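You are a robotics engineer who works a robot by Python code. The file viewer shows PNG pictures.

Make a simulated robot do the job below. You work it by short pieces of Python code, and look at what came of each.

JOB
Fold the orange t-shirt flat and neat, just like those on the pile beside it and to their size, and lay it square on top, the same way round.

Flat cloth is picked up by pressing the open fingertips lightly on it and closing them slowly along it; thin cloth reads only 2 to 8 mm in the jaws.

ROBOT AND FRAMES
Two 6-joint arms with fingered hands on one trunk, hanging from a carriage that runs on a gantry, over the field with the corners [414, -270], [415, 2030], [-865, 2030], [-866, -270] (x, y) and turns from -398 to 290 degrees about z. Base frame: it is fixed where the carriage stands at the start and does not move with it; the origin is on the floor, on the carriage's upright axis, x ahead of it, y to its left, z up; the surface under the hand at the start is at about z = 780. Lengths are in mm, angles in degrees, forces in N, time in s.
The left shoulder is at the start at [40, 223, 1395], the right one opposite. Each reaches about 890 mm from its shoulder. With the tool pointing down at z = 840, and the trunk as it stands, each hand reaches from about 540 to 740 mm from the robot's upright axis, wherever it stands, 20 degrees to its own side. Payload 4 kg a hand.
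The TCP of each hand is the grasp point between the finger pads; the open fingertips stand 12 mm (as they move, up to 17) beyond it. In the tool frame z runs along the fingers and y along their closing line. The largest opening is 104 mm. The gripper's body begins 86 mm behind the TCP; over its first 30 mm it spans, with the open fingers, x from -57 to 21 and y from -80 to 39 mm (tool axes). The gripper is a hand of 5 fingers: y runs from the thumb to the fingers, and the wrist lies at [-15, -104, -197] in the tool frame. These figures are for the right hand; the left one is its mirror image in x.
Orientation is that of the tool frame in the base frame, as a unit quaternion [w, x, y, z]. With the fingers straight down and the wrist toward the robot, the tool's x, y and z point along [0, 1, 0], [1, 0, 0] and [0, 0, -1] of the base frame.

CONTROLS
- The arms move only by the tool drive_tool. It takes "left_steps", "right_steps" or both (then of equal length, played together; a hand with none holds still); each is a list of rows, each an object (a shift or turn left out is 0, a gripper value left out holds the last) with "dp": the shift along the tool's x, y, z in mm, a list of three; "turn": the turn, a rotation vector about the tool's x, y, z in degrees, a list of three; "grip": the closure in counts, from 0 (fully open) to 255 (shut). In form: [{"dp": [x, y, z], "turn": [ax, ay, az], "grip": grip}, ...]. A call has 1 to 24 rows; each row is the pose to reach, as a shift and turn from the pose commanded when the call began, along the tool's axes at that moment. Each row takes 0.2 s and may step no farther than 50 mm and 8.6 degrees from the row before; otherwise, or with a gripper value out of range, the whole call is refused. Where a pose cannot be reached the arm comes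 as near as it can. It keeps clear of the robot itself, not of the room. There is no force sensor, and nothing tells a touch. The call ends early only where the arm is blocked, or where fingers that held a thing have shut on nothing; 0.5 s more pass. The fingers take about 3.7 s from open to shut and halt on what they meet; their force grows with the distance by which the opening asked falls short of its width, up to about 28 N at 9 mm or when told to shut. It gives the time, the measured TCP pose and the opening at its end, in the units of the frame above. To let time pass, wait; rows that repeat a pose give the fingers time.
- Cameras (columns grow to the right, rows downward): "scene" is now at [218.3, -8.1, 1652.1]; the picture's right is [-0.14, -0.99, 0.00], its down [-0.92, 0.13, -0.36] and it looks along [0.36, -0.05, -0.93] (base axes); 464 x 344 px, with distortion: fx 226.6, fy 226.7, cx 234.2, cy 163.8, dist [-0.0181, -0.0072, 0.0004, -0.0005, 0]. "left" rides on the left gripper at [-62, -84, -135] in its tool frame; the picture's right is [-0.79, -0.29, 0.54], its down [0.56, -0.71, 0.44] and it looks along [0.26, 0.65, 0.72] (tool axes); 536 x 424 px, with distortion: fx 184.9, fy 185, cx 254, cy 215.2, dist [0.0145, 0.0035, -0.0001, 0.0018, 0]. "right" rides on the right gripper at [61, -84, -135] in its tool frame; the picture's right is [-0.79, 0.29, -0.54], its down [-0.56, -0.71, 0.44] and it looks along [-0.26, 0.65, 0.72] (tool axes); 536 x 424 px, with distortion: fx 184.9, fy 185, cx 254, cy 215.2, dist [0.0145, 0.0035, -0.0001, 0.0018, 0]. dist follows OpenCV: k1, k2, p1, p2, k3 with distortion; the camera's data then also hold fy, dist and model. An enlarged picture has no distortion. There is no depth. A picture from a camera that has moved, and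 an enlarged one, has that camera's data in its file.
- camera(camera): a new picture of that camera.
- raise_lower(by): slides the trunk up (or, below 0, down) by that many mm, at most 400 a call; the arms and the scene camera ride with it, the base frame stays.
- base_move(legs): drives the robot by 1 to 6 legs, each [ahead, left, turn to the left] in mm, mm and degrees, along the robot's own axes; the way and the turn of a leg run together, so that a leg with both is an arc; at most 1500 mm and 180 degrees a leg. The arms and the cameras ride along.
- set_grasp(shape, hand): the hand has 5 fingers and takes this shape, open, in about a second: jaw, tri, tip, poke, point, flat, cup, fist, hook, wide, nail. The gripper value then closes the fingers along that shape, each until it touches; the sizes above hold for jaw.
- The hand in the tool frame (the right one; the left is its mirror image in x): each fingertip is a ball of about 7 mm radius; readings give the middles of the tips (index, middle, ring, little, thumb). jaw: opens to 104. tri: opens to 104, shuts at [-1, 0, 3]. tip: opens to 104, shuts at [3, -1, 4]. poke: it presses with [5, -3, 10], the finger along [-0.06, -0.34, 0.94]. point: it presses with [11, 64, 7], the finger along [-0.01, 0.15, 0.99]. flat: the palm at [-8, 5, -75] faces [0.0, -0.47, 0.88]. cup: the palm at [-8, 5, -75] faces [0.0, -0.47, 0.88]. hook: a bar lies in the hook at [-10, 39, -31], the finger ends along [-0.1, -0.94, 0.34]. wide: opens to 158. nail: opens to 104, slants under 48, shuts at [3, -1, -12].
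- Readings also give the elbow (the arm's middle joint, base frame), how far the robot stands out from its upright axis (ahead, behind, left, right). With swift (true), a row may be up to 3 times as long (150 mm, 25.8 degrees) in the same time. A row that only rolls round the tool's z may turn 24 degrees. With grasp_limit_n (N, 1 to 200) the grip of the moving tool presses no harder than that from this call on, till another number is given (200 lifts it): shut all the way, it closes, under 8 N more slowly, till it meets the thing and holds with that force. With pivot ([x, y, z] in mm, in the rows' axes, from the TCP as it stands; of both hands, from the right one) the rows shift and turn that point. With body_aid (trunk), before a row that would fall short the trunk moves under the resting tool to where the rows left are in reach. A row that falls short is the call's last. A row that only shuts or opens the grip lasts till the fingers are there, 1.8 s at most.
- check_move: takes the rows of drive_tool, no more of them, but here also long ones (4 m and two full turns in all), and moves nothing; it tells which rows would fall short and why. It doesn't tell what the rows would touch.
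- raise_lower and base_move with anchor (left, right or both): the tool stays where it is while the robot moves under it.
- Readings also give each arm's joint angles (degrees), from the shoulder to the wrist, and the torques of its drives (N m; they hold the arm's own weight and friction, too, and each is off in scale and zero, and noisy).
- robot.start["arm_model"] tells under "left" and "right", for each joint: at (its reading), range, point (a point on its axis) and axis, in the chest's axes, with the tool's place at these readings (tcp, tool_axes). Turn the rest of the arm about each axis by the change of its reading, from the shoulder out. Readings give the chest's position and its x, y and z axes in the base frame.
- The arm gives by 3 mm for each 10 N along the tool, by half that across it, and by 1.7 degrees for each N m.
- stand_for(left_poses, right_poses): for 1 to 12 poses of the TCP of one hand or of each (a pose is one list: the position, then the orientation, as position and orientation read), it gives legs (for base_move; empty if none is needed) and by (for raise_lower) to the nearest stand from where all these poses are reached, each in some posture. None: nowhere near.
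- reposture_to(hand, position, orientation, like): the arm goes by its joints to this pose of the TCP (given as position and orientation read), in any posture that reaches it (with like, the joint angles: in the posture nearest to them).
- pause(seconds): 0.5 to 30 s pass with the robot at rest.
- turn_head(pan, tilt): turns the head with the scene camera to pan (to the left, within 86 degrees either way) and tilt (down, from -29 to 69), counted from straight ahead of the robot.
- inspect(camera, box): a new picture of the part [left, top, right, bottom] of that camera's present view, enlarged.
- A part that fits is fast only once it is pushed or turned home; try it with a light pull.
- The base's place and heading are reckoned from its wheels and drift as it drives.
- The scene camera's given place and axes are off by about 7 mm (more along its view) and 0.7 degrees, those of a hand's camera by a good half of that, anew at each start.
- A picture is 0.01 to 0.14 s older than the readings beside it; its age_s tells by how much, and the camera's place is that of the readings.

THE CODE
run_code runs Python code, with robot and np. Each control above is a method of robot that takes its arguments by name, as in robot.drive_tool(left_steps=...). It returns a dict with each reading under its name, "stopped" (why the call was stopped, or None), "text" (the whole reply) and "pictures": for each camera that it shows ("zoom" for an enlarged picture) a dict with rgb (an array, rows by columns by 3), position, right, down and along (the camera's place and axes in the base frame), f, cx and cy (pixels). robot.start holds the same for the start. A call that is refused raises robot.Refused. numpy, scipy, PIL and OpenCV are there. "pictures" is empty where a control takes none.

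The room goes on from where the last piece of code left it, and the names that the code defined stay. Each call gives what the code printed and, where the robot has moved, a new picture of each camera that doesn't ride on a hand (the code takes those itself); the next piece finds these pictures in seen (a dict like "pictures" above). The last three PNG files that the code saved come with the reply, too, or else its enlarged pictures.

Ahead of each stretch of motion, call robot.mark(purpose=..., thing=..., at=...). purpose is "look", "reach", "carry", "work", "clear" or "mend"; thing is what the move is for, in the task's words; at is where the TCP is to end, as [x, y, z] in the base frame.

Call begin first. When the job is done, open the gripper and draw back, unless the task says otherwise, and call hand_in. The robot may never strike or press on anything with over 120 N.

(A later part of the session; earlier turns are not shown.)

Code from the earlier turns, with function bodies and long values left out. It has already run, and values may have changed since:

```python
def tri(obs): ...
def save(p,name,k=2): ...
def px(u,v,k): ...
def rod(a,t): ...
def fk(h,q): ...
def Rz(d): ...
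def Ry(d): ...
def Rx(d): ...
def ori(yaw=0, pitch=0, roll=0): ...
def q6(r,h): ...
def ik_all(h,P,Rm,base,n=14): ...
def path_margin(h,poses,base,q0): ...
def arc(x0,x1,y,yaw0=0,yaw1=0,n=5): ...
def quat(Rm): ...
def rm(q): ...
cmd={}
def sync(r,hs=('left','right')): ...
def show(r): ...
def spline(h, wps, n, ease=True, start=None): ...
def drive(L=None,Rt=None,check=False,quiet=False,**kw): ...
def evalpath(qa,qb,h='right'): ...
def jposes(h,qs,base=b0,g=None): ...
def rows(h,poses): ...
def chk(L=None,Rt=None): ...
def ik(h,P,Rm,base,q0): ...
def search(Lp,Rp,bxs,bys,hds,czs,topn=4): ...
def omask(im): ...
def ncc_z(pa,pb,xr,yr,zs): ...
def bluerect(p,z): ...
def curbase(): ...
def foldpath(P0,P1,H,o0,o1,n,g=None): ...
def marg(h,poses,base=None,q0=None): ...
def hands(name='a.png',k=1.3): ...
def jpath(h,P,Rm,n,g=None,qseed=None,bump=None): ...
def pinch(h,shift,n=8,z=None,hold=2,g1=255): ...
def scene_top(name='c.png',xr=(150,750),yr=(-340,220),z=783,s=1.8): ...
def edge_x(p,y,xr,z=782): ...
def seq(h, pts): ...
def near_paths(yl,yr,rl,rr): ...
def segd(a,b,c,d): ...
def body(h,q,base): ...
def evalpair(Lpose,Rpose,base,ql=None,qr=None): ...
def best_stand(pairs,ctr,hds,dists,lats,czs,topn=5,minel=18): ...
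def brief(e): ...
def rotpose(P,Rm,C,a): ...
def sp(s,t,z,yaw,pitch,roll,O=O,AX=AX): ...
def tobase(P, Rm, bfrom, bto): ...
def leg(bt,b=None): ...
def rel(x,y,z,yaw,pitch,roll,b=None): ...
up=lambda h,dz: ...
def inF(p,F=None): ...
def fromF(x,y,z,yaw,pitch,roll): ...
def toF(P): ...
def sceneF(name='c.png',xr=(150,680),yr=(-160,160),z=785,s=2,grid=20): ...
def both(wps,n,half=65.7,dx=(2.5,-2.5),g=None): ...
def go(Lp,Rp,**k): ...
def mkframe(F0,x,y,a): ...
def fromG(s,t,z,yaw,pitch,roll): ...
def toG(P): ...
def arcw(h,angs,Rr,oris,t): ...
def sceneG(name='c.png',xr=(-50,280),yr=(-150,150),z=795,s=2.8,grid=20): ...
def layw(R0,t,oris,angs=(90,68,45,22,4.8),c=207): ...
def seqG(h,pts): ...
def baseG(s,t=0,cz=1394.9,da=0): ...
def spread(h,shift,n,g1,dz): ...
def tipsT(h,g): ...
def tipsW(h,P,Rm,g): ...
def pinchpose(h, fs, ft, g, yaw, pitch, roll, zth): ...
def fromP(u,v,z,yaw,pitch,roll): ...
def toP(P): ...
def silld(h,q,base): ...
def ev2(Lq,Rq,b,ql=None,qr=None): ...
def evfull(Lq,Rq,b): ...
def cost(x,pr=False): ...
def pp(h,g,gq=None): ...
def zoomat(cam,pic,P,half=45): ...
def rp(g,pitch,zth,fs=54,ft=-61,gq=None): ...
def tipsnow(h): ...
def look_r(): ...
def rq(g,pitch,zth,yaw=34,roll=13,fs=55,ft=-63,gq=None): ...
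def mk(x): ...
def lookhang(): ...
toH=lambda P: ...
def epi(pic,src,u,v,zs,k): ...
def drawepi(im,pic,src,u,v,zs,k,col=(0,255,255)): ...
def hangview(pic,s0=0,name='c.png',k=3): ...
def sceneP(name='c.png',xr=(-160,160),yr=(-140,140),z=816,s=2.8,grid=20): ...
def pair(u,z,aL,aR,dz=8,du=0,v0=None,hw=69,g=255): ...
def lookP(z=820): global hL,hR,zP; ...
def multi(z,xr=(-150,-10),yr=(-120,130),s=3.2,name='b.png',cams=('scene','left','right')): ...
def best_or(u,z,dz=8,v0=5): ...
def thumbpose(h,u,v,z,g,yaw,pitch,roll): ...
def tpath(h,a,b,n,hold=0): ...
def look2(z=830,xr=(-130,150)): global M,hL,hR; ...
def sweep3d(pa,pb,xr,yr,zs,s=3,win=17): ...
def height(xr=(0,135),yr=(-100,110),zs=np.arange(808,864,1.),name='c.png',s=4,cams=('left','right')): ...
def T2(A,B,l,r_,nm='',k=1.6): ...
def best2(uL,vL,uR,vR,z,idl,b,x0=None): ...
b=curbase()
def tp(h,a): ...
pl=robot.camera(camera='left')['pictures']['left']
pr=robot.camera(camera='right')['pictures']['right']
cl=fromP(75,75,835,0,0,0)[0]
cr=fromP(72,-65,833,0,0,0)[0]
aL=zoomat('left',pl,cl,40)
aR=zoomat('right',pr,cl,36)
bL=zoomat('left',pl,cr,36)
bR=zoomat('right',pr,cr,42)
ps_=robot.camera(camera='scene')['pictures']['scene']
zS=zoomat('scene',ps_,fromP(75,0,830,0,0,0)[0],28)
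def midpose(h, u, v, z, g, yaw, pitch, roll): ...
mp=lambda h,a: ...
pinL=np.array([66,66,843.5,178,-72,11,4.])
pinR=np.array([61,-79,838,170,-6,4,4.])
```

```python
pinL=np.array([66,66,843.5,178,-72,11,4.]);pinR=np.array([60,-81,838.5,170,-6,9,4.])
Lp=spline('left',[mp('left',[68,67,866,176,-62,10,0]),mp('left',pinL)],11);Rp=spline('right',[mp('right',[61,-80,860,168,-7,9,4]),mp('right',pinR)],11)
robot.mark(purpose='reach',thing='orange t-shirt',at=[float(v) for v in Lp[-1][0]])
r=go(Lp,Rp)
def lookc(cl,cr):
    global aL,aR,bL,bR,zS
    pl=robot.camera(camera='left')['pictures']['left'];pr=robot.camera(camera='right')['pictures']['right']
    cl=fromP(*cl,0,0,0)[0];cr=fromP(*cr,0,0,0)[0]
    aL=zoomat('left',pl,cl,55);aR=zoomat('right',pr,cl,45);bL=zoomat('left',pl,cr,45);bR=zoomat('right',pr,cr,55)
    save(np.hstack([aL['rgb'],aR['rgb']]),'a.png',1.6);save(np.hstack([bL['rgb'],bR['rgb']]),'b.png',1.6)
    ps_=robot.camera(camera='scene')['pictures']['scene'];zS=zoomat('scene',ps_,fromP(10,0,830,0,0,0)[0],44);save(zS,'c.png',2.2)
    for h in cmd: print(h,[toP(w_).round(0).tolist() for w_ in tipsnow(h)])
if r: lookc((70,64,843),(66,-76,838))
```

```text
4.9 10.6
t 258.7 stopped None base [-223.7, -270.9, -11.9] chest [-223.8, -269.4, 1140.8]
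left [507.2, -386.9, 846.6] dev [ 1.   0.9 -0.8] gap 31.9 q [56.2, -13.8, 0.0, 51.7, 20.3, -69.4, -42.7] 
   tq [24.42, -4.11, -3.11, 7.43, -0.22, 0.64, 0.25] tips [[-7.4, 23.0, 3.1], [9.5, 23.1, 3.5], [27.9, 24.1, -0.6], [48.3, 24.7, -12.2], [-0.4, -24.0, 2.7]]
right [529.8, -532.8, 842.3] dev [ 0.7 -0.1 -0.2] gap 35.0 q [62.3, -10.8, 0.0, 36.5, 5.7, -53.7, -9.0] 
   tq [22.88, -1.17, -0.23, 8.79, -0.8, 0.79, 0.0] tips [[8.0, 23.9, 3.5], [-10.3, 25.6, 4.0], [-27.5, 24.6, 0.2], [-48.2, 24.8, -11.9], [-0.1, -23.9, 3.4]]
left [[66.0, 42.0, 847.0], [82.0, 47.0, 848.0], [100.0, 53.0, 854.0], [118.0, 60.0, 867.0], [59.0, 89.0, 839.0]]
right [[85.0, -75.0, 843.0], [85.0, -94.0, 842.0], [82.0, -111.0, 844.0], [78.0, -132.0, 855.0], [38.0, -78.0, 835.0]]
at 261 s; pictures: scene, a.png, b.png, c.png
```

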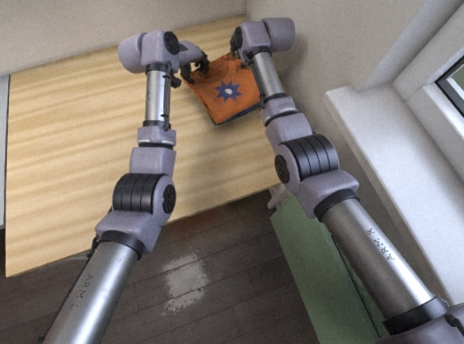

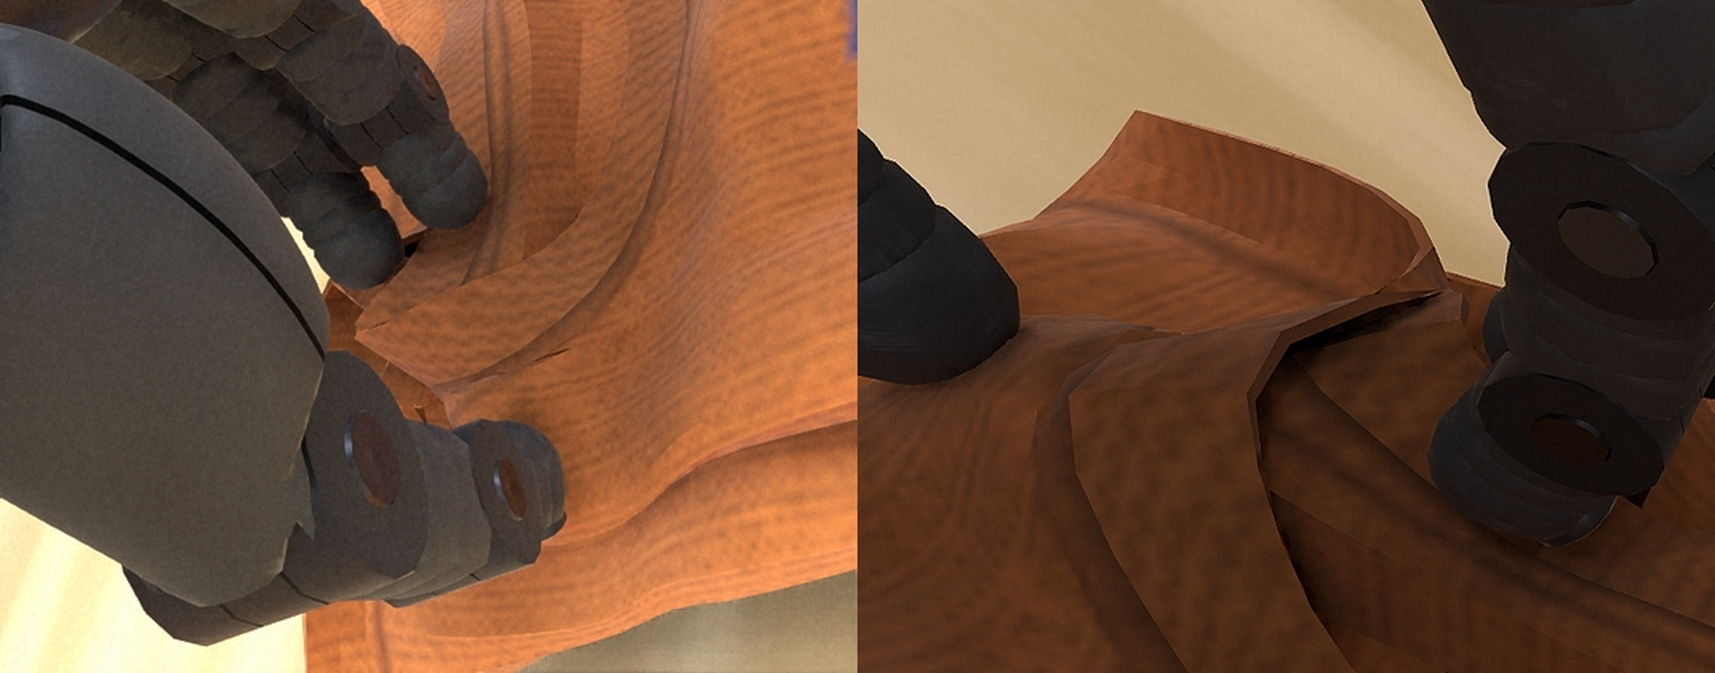

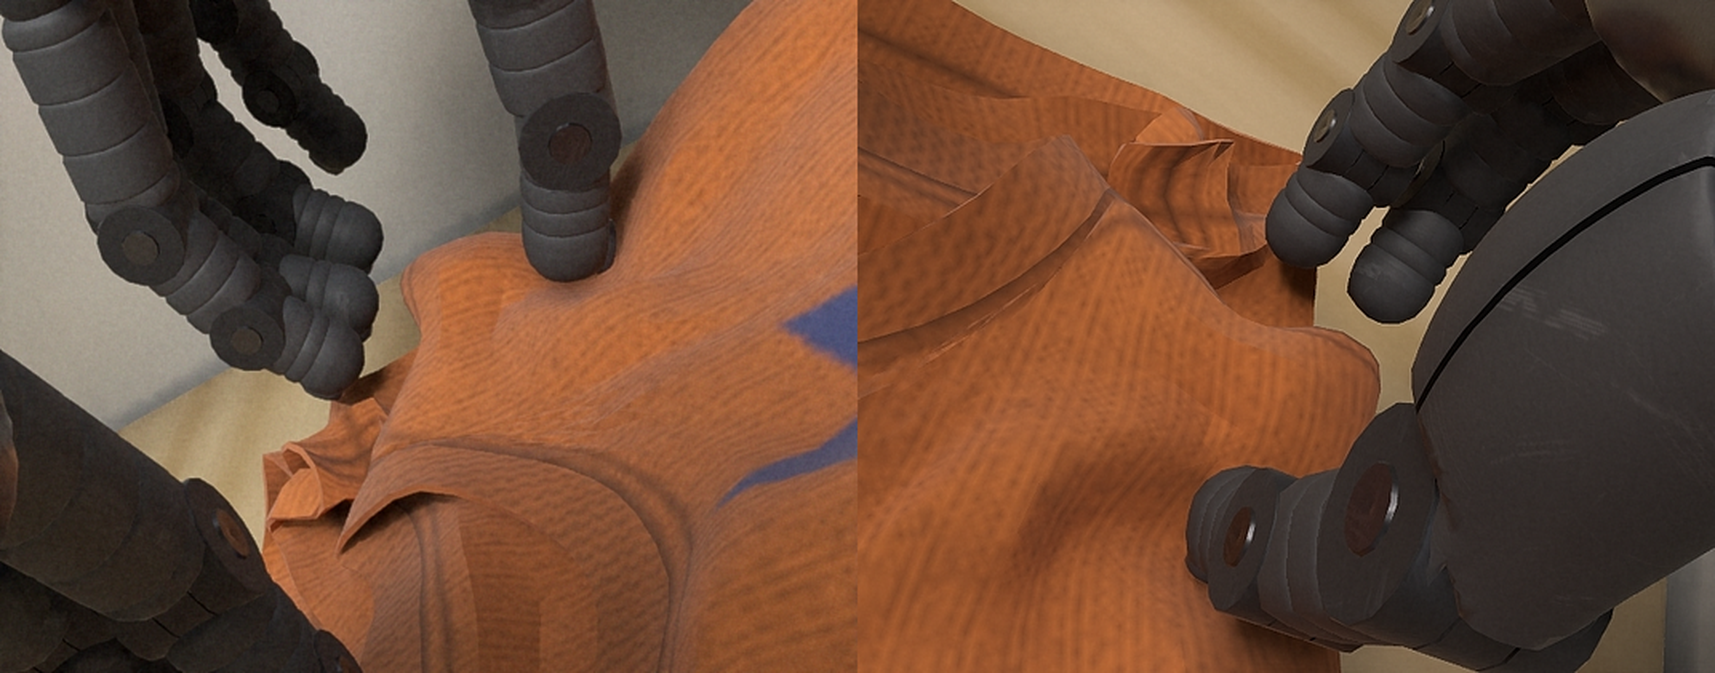

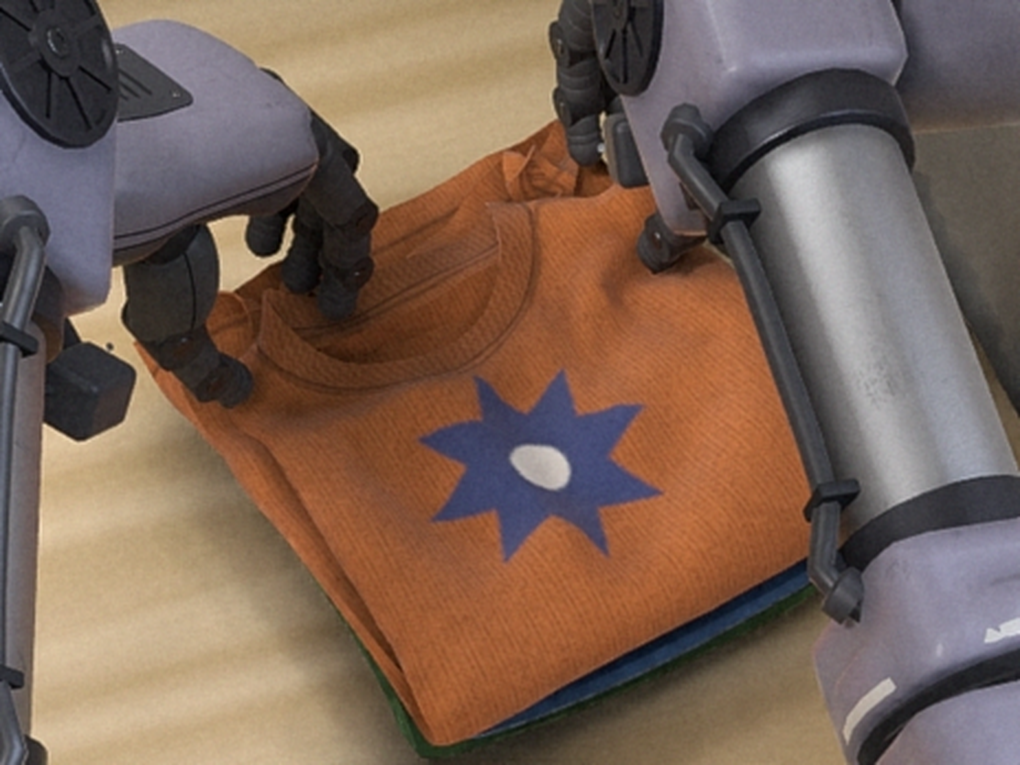

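```python
def mpath(h,keys,n,hold=0):
    K=np.array(keys,float);u=np.linspace(0,1,len(K));out=[mp(h,[np.interp(i/n,u,K[:,j]) for j in range(7)]) for i in range(1,n+1)]
    return out+[out[-1]]*hold
cL=np.array([69,66,840.5,255,-72,12,4.]);cR=np.array([63,-80,835.5,255,-6,8,4.])
Lp=mpath('left',[pinL,[67.5,66,841.5,200,-72,9,4],[68.5,66,840.5,226,-72,10,4],cL],9,3);Rp=mpath('right',[pinR,[60,-81,835.8,196,-6,5,4],[61.5,-80.5,835.5,224,-6,6,4],cR],9,3)
uL=np.array([72,66,856,255,-72,12,3.]);uR=np.array([67,-80,851,255,-6,11,4.])
Lp2=mpath('left',[cL,uL],3);Rp2=mpath('right',[cR,uR],3)
robot.mark(purpose='reach',thing='orange t-shirt',at=[float(v) for v in Lp[-1][0]])
r=go(Lp,Rp)
if r:
    robot.mark(purpose='work',thing='orange t-shirt',at=[float(v) for v in Lp2[-1][0]])
    if min(r['left_finger_gap'],r['right_finger_gap'])>0.5: r=go(Lp2,Rp2)
    lookc((74,64,848),(70,-76,843))
```

```text
8.9 12.0
t 264.0 stopped None base [-223.7, -270.9, -11.9] chest [-224.0, -269.5, 1140.8]
left [509.8, -385.9, 843.4] dev [ 0.8  1.5 -0.6] gap 7.3 q [55.8, -13.2, 0.0, 51.6, 21.7, -68.2, -43.5] 
   tq [24.28, -3.8, -2.97, 7.67, -0.29, 0.59, 0.19] tips [[-6.5, 14.0, 4.3], [9.8, 11.7, 3.9], [26.1, 6.4, 0.2], [45.1, 8.3, -11.9], [-1.3, 1.8, -2.2]]
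right [531.9, -531.2, 838.4] dev [-0.1 -0.4 -0.8] gap 6.4 q [65.2, -10.9, 0.0, 30.5, 5.9, -51.9, -8.7] 
   tq [23.74, -1.22, -0.2, 8.57, -0.8, 0.91, 0.0] tips [[6.6, 10.7, 3.5], [-10.3, 12.0, 4.7], [-26.5, 6.1, -0.6], [-44.8, 6.7, -12.2], [-1.7, -1.1, -0.8]]
9.7 11.8
t 265.4 stopped None base [-223.7, -270.9, -11.9] chest [-224.0, -269.4, 1140.8]
left [512.7, -385.1, 858.7] dev [ 0.7  1.7 -0.8] gap 5.9 q [57.6, -12.9, 0.0, 51.1, 22.3, -69.6, -42.5] 
   tq [24.26, -3.07, -2.99, 7.52, -0.2, 0.54, 0.18] tips [[-6.5, 14.0, 4.3], [10.0, 11.8, 4.3], [25.9, 5.9, -0.7], [45.1, 6.9, -12.4], [-1.3, 1.8, -2.2]]
right [536.3, -530.2, 854.4] dev [ 0.5 -0.1 -0.3] gap 5.9 q [62.9, -11.1, 0.0, 36.7, 5.6, -52.8, -8.9] 
   tq [23.44, -1.6, -0.21, 8.56, -0.74, 1.05, -0.03] tips [[6.6, 10.7, 3.5], [-10.3, 12.0, 4.7], [-25.0, 4.5, -0.1], [-44.4, 6.6, -12.3], [-1.7, -1.1, -0.8]]
left [[70.0, 52.0, 857.0], [85.0, 59.0, 858.0], [98.0, 70.0, 862.0], [115.0, 77.0, 875.0], [71.0, 66.0, 861.0]]
right [[79.0, -74.0, 853.0], [79.0, -91.0, 851.0], [69.0, -105.0, 854.0], [67.0, -125.0, 865.0], [66.0, -81.0, 855.0]]
at 266 s; pictures: scene, a.png, b.png, c.png
```

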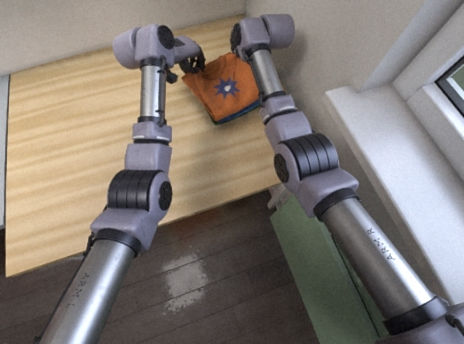

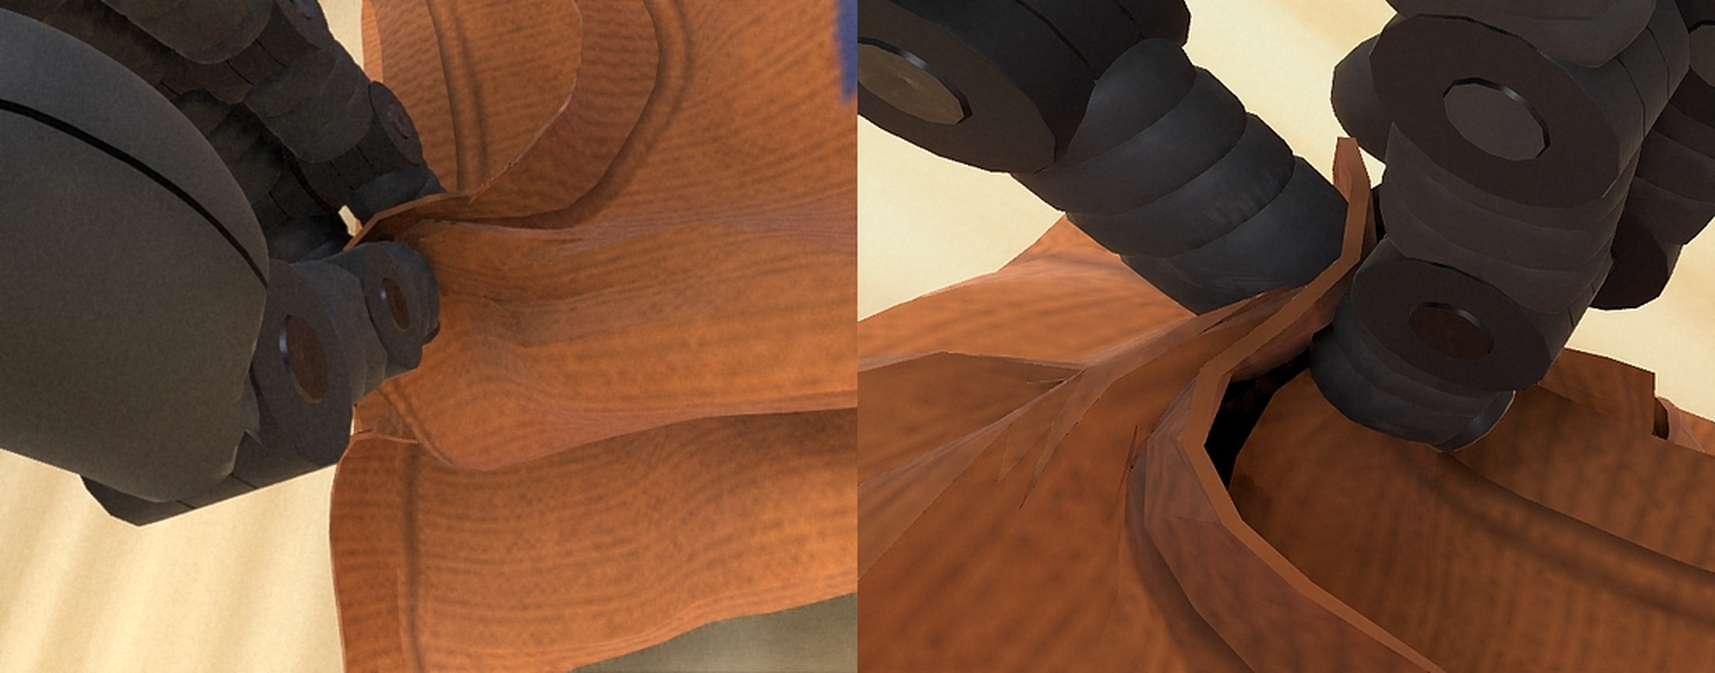

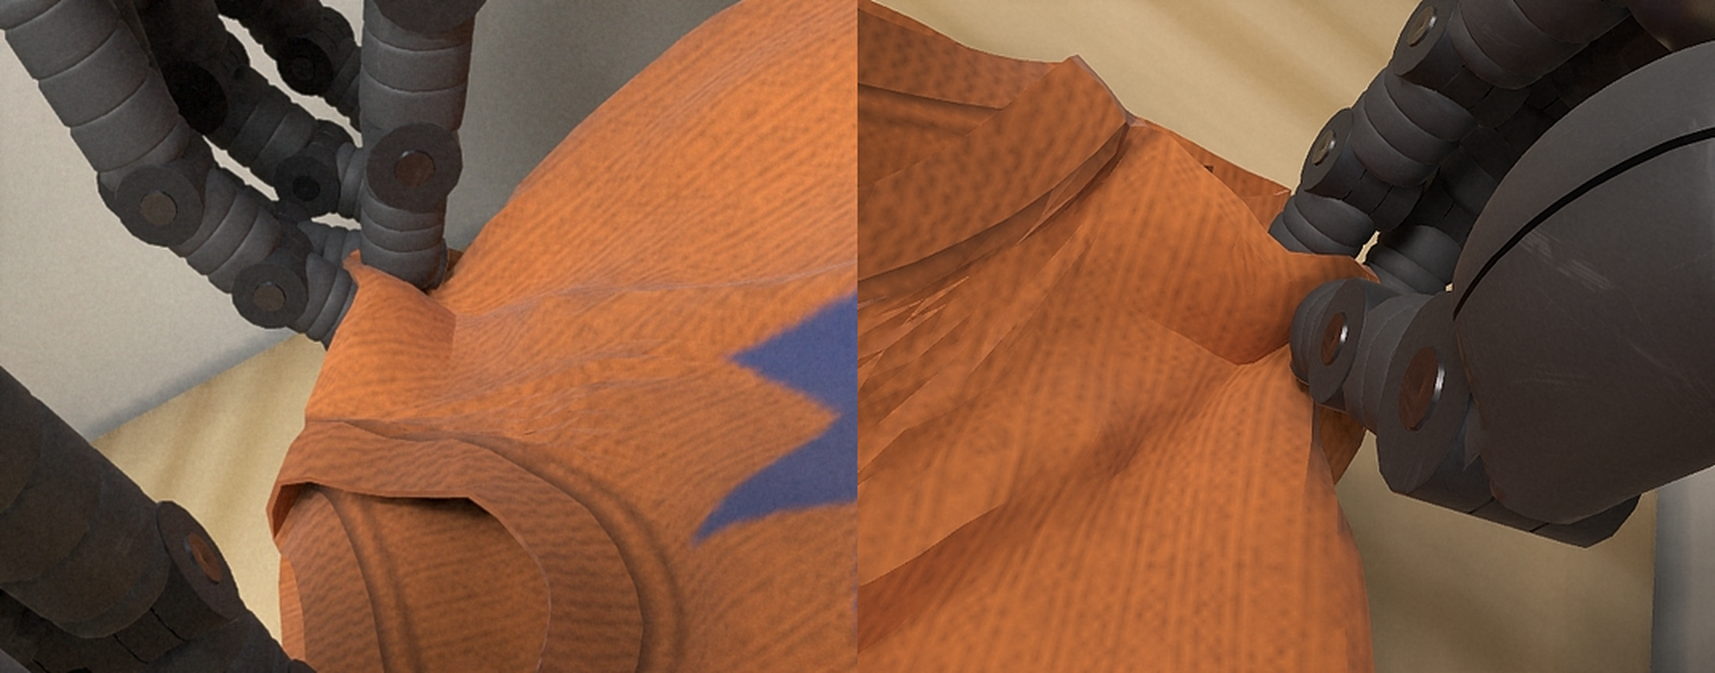

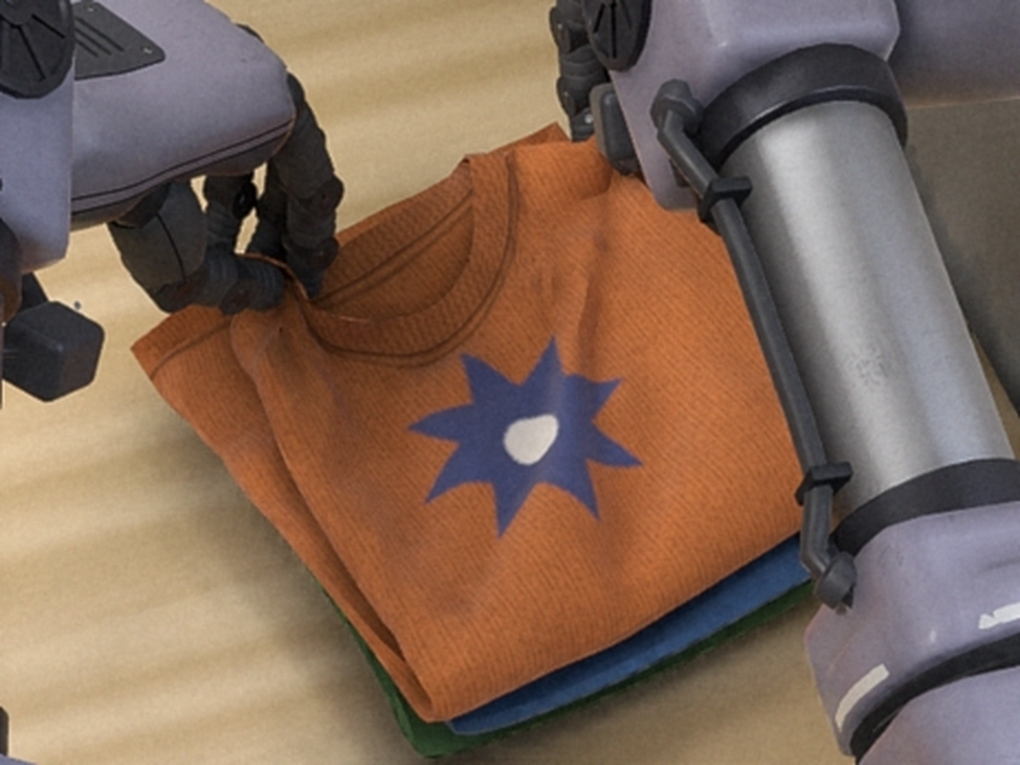

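```python
M=multi(833,xr=(-130,150),yr=(-120,130),s=2.4)
```

```text
{'scene': array([-431.,  229., 1398.]), 'left': array([-27., 151., 969.]), 'right': array([-35., -15., 975.])}
at 266 s; pictures: b.png
```

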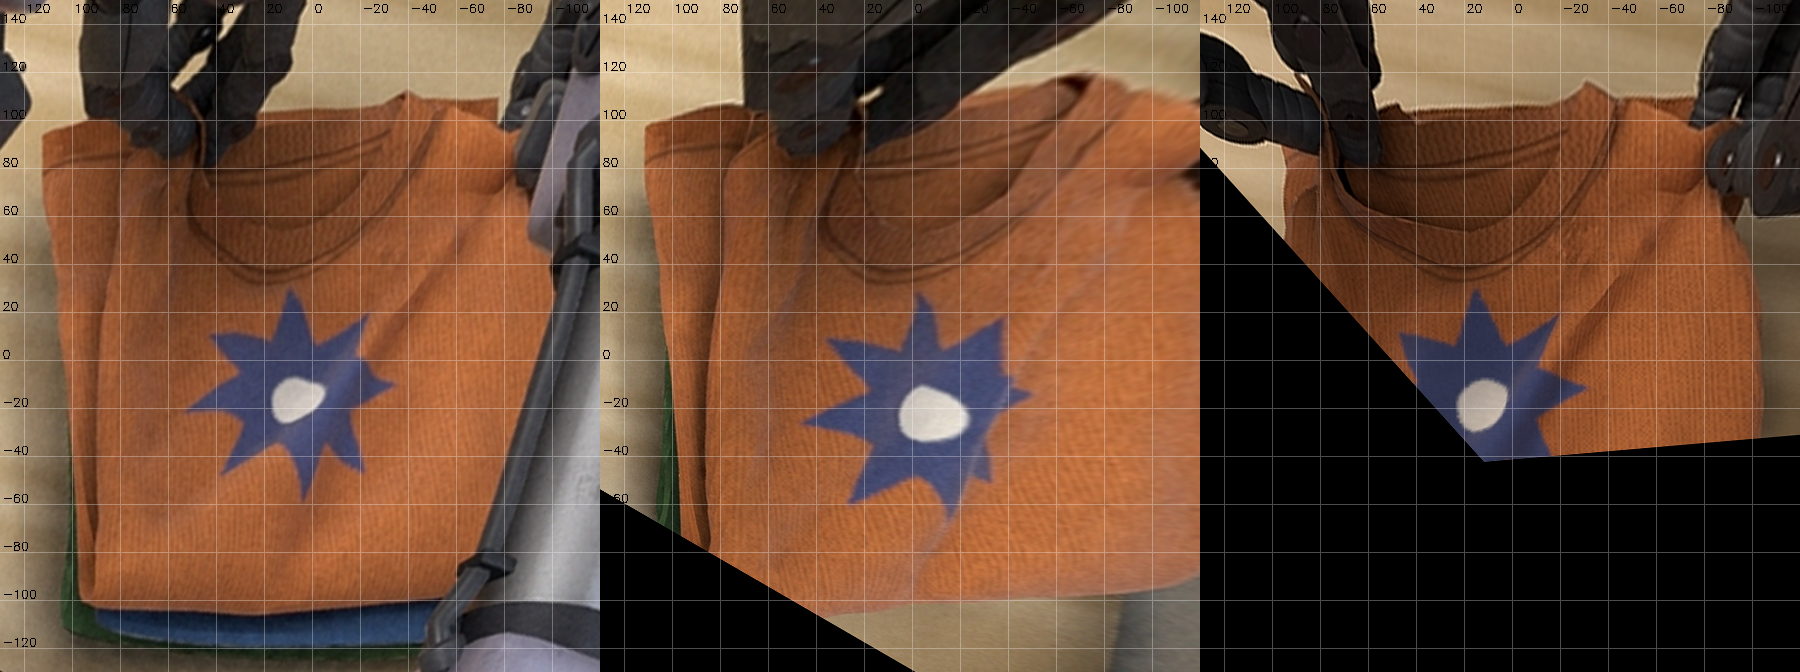

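```python
dL=np.array([94,70,842,255,-70,13,2.]);dR=np.array([79,-77,838,255,-6,15,3.])
Lp=spline('left',[mp('left',[86,68,859,255,-71,13,2]),mp('left',[93,70,852,255,-70,13,2]),mp('left',dL)],7)
Rp=spline('right',[mp('right',[74,-78.5,854,255,-6,13,3.5]),mp('right',[78,-77,848,255,-6,15,3]),mp('right',dR)],7)
robot.mark(purpose='work',thing='orange t-shirt',at=[float(v) for v in Lp[-1][0]])
r=go(Lp,Rp)
if r:
    lookc((94,66,842),(80,-74,838));M=multi(833,xr=(-130,150),yr=(-120,130),s=2.4,name='d.png')
```

```text
10.3 11.2
t 267.6 stopped None base [-223.7, -270.9, -11.9] chest [-223.9, -269.5, 1140.8]
left [533.5, -377.3, 844.9] dev [ 0.7  1.3 -0.7] gap 5.9 q [61.5, -10.8, 0.0, 41.0, 25.6, -63.2, -43.7] 
   tq [24.74, -3.01, -3.01, 7.83, -0.4, 0.48, 0.24] tips [[-6.5, 14.0, 4.3], [10.0, 11.8, 4.3], [25.9, 5.9, -0.7], [45.1, 6.9, -12.4], [-1.3, 1.8, -2.2]]
right [546.8, -524.8, 841.3] dev [ 0.1  0.  -0.3] gap 5.9 q [61.5, -11.7, 0.0, 35.0, 5.4, -45.6, -9.6] 
   tq [23.15, -1.87, -0.29, 8.78, -0.78, 0.92, 0.04] tips [[6.6, 10.7, 3.5], [-10.3, 12.0, 4.7], [-25.0, 4.5, -0.1], [-44.4, 6.6, -12.3], [-1.7, -1.1, -0.8]]
left [[93.0, 55.0, 844.0], [108.0, 63.0, 844.0], [120.0, 75.0, 848.0], [137.0, 83.0, 860.0], [93.0, 69.0, 847.0]]
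right [[91.0, -71.0, 841.0], [90.0, -88.0, 839.0], [80.0, -102.0, 841.0], [77.0, -121.0, 852.0], [77.0, -78.0, 842.0]]
{'scene': array([-431.,  229., 1398.]), 'left': array([ -6., 153., 955.]), 'right': array([-32.,  -9., 953.])}
at 268 s; pictures: scene, b.png, c.png, d.png
```

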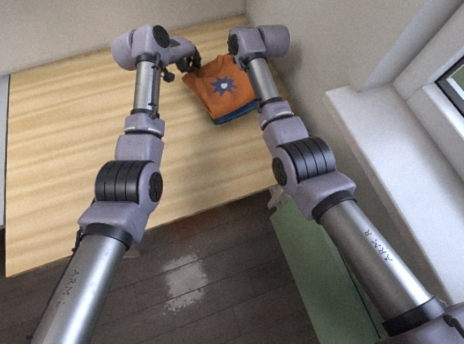

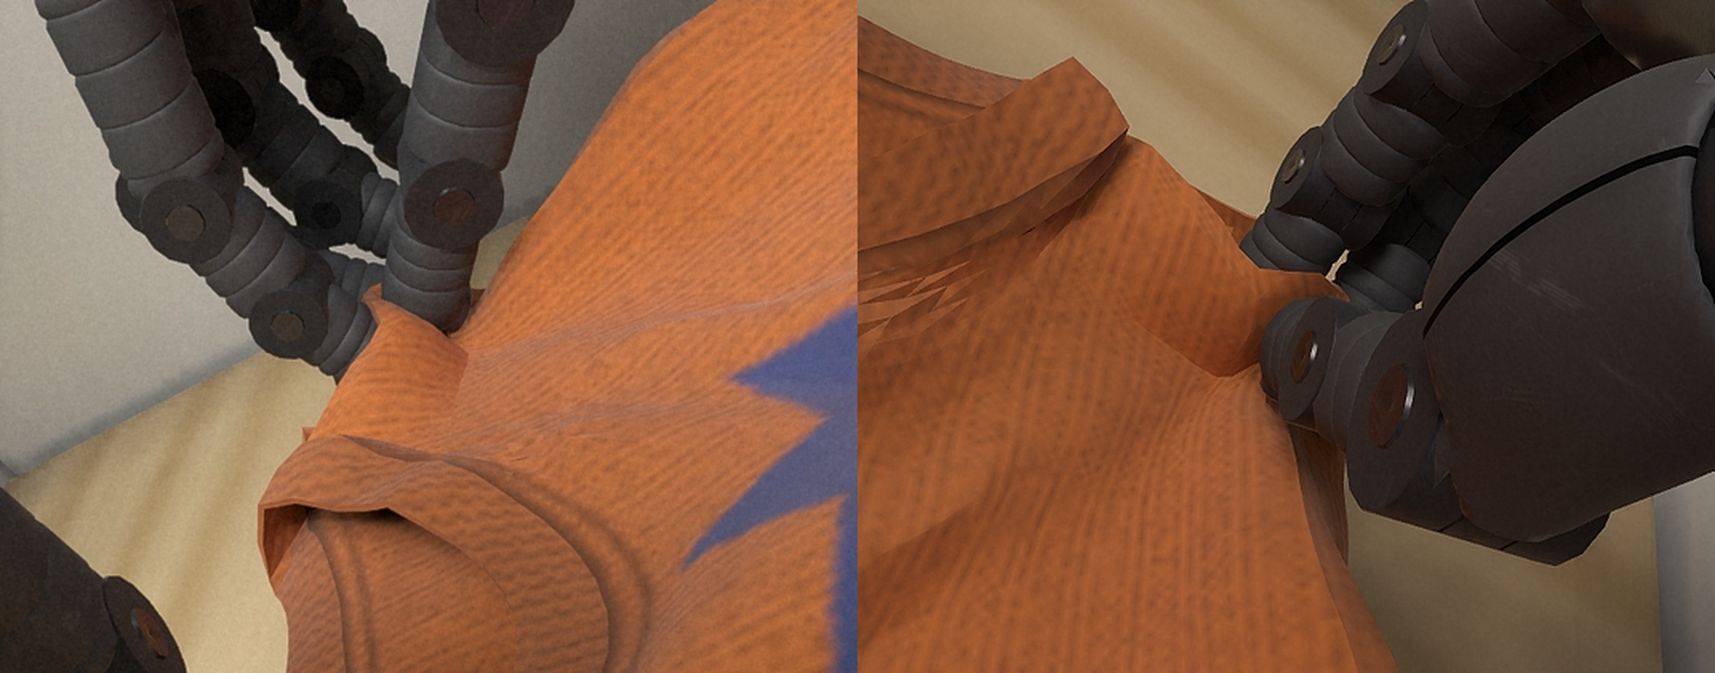

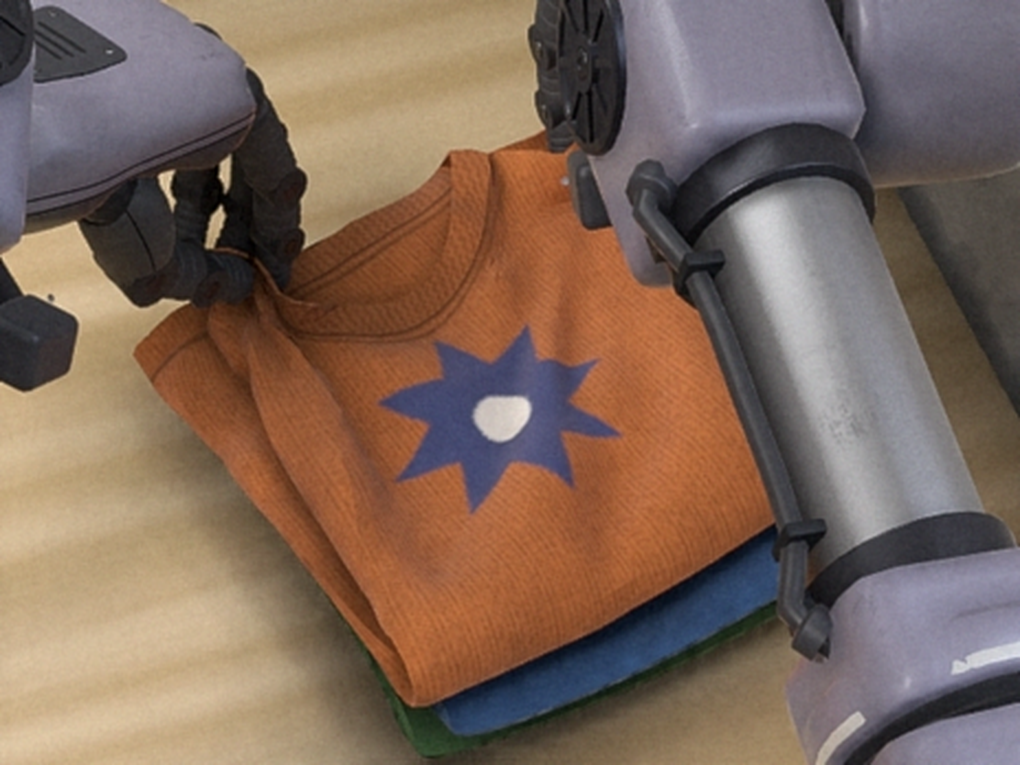

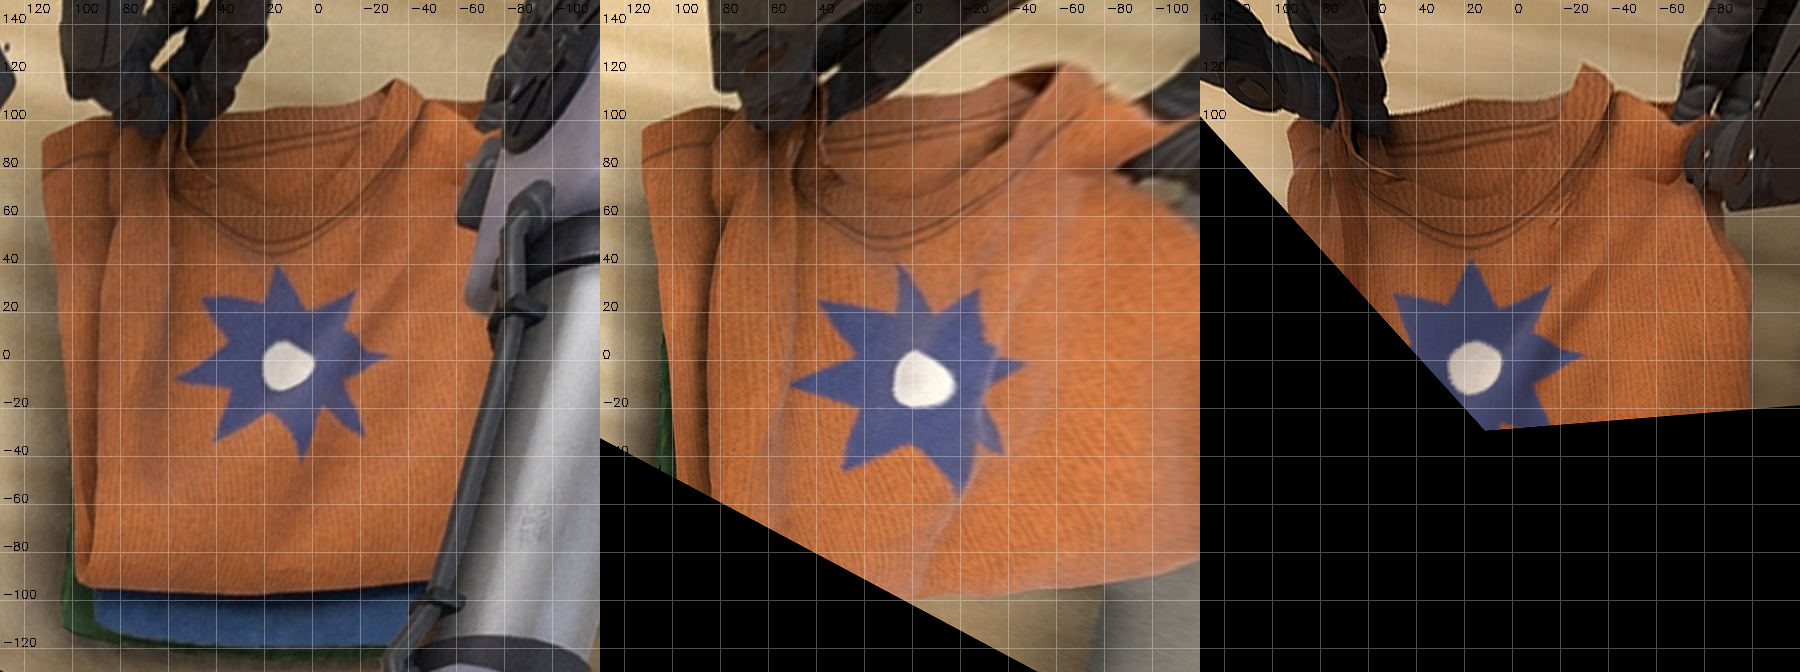

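```python
dL=np.array([94,83,840,255,-70,13,2.]);dR=np.array([80,-63,837,255,-6,15,3.])
Lp=spline('left',[mp('left',[92,73,862,255,-70,13,2]),mp('left',[91,82,866,255,-70,13,2]),mp('left',[93,84,853,255,-70,13,2]),mp('left',dL)],9)
Rp=spline('right',[mp('right',[77,-74,858,255,-6,15,3]),mp('right',[77,-64,862,255,-6,15,3]),mp('right',[79,-62,849,255,-6,15,3]),mp('right',dR)],9)
robot.mark(purpose='work',thing='orange t-shirt',at=[float(v) for v in Lp[-1][0]])
r=go(Lp,Rp)
if r:
    lookc((94,80,842),(80,-62,838));M=multi(833,xr=(-130,150),yr=(-120,130),s=2.4,name='d.png')
```

```text
12.0 9.6
t 270.6 stopped None base [-223.7, -270.9, -11.9] chest [-224.0, -269.4, 1140.8]
left [531.0, -365.2, 842.4] dev [ 0.6  0.6 -1.2] gap 5.9 q [59.5, -9.9, 0.0, 44.8, 26.0, -65.2, -43.8] 
   tq [24.64, -2.72, -3.17, 7.81, -0.32, 0.58, 0.2] tips [[-6.5, 14.0, 4.3], [10.0, 11.8, 4.3], [25.9, 5.9, -0.7], [45.1, 6.9, -12.4], [-1.3, 1.8, -2.2]]
right [545.2, -510.7, 840.0] dev [ 0.2  0.2 -0.6] gap 5.9 q [60.5, -13.0, 0.0, 36.5, 3.4, -46.0, -8.2] 
   tq [23.59, -1.4, -0.15, 8.45, -0.71, 1.04, -0.02] tips [[6.6, 10.7, 3.5], [-10.3, 12.0, 4.7], [-25.0, 4.5, -0.1], [-44.4, 6.6, -12.3], [-1.7, -1.1, -0.8]]
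left [[93.0, 68.0, 841.0], [107.0, 75.0, 841.0], [120.0, 87.0, 845.0], [137.0, 95.0, 858.0], [93.0, 82.0, 845.0]]
right [[92.0, -57.0, 840.0], [92.0, -74.0, 838.0], [82.0, -87.0, 840.0], [78.0, -107.0, 851.0], [78.0, -64.0, 840.0]]
{'scene': array([-431.,  229., 1398.]), 'left': array([ -6., 166., 953.]), 'right': array([-30.,   5., 952.])}
at 271 s; pictures: scene, b.png, c.png, d.png
```

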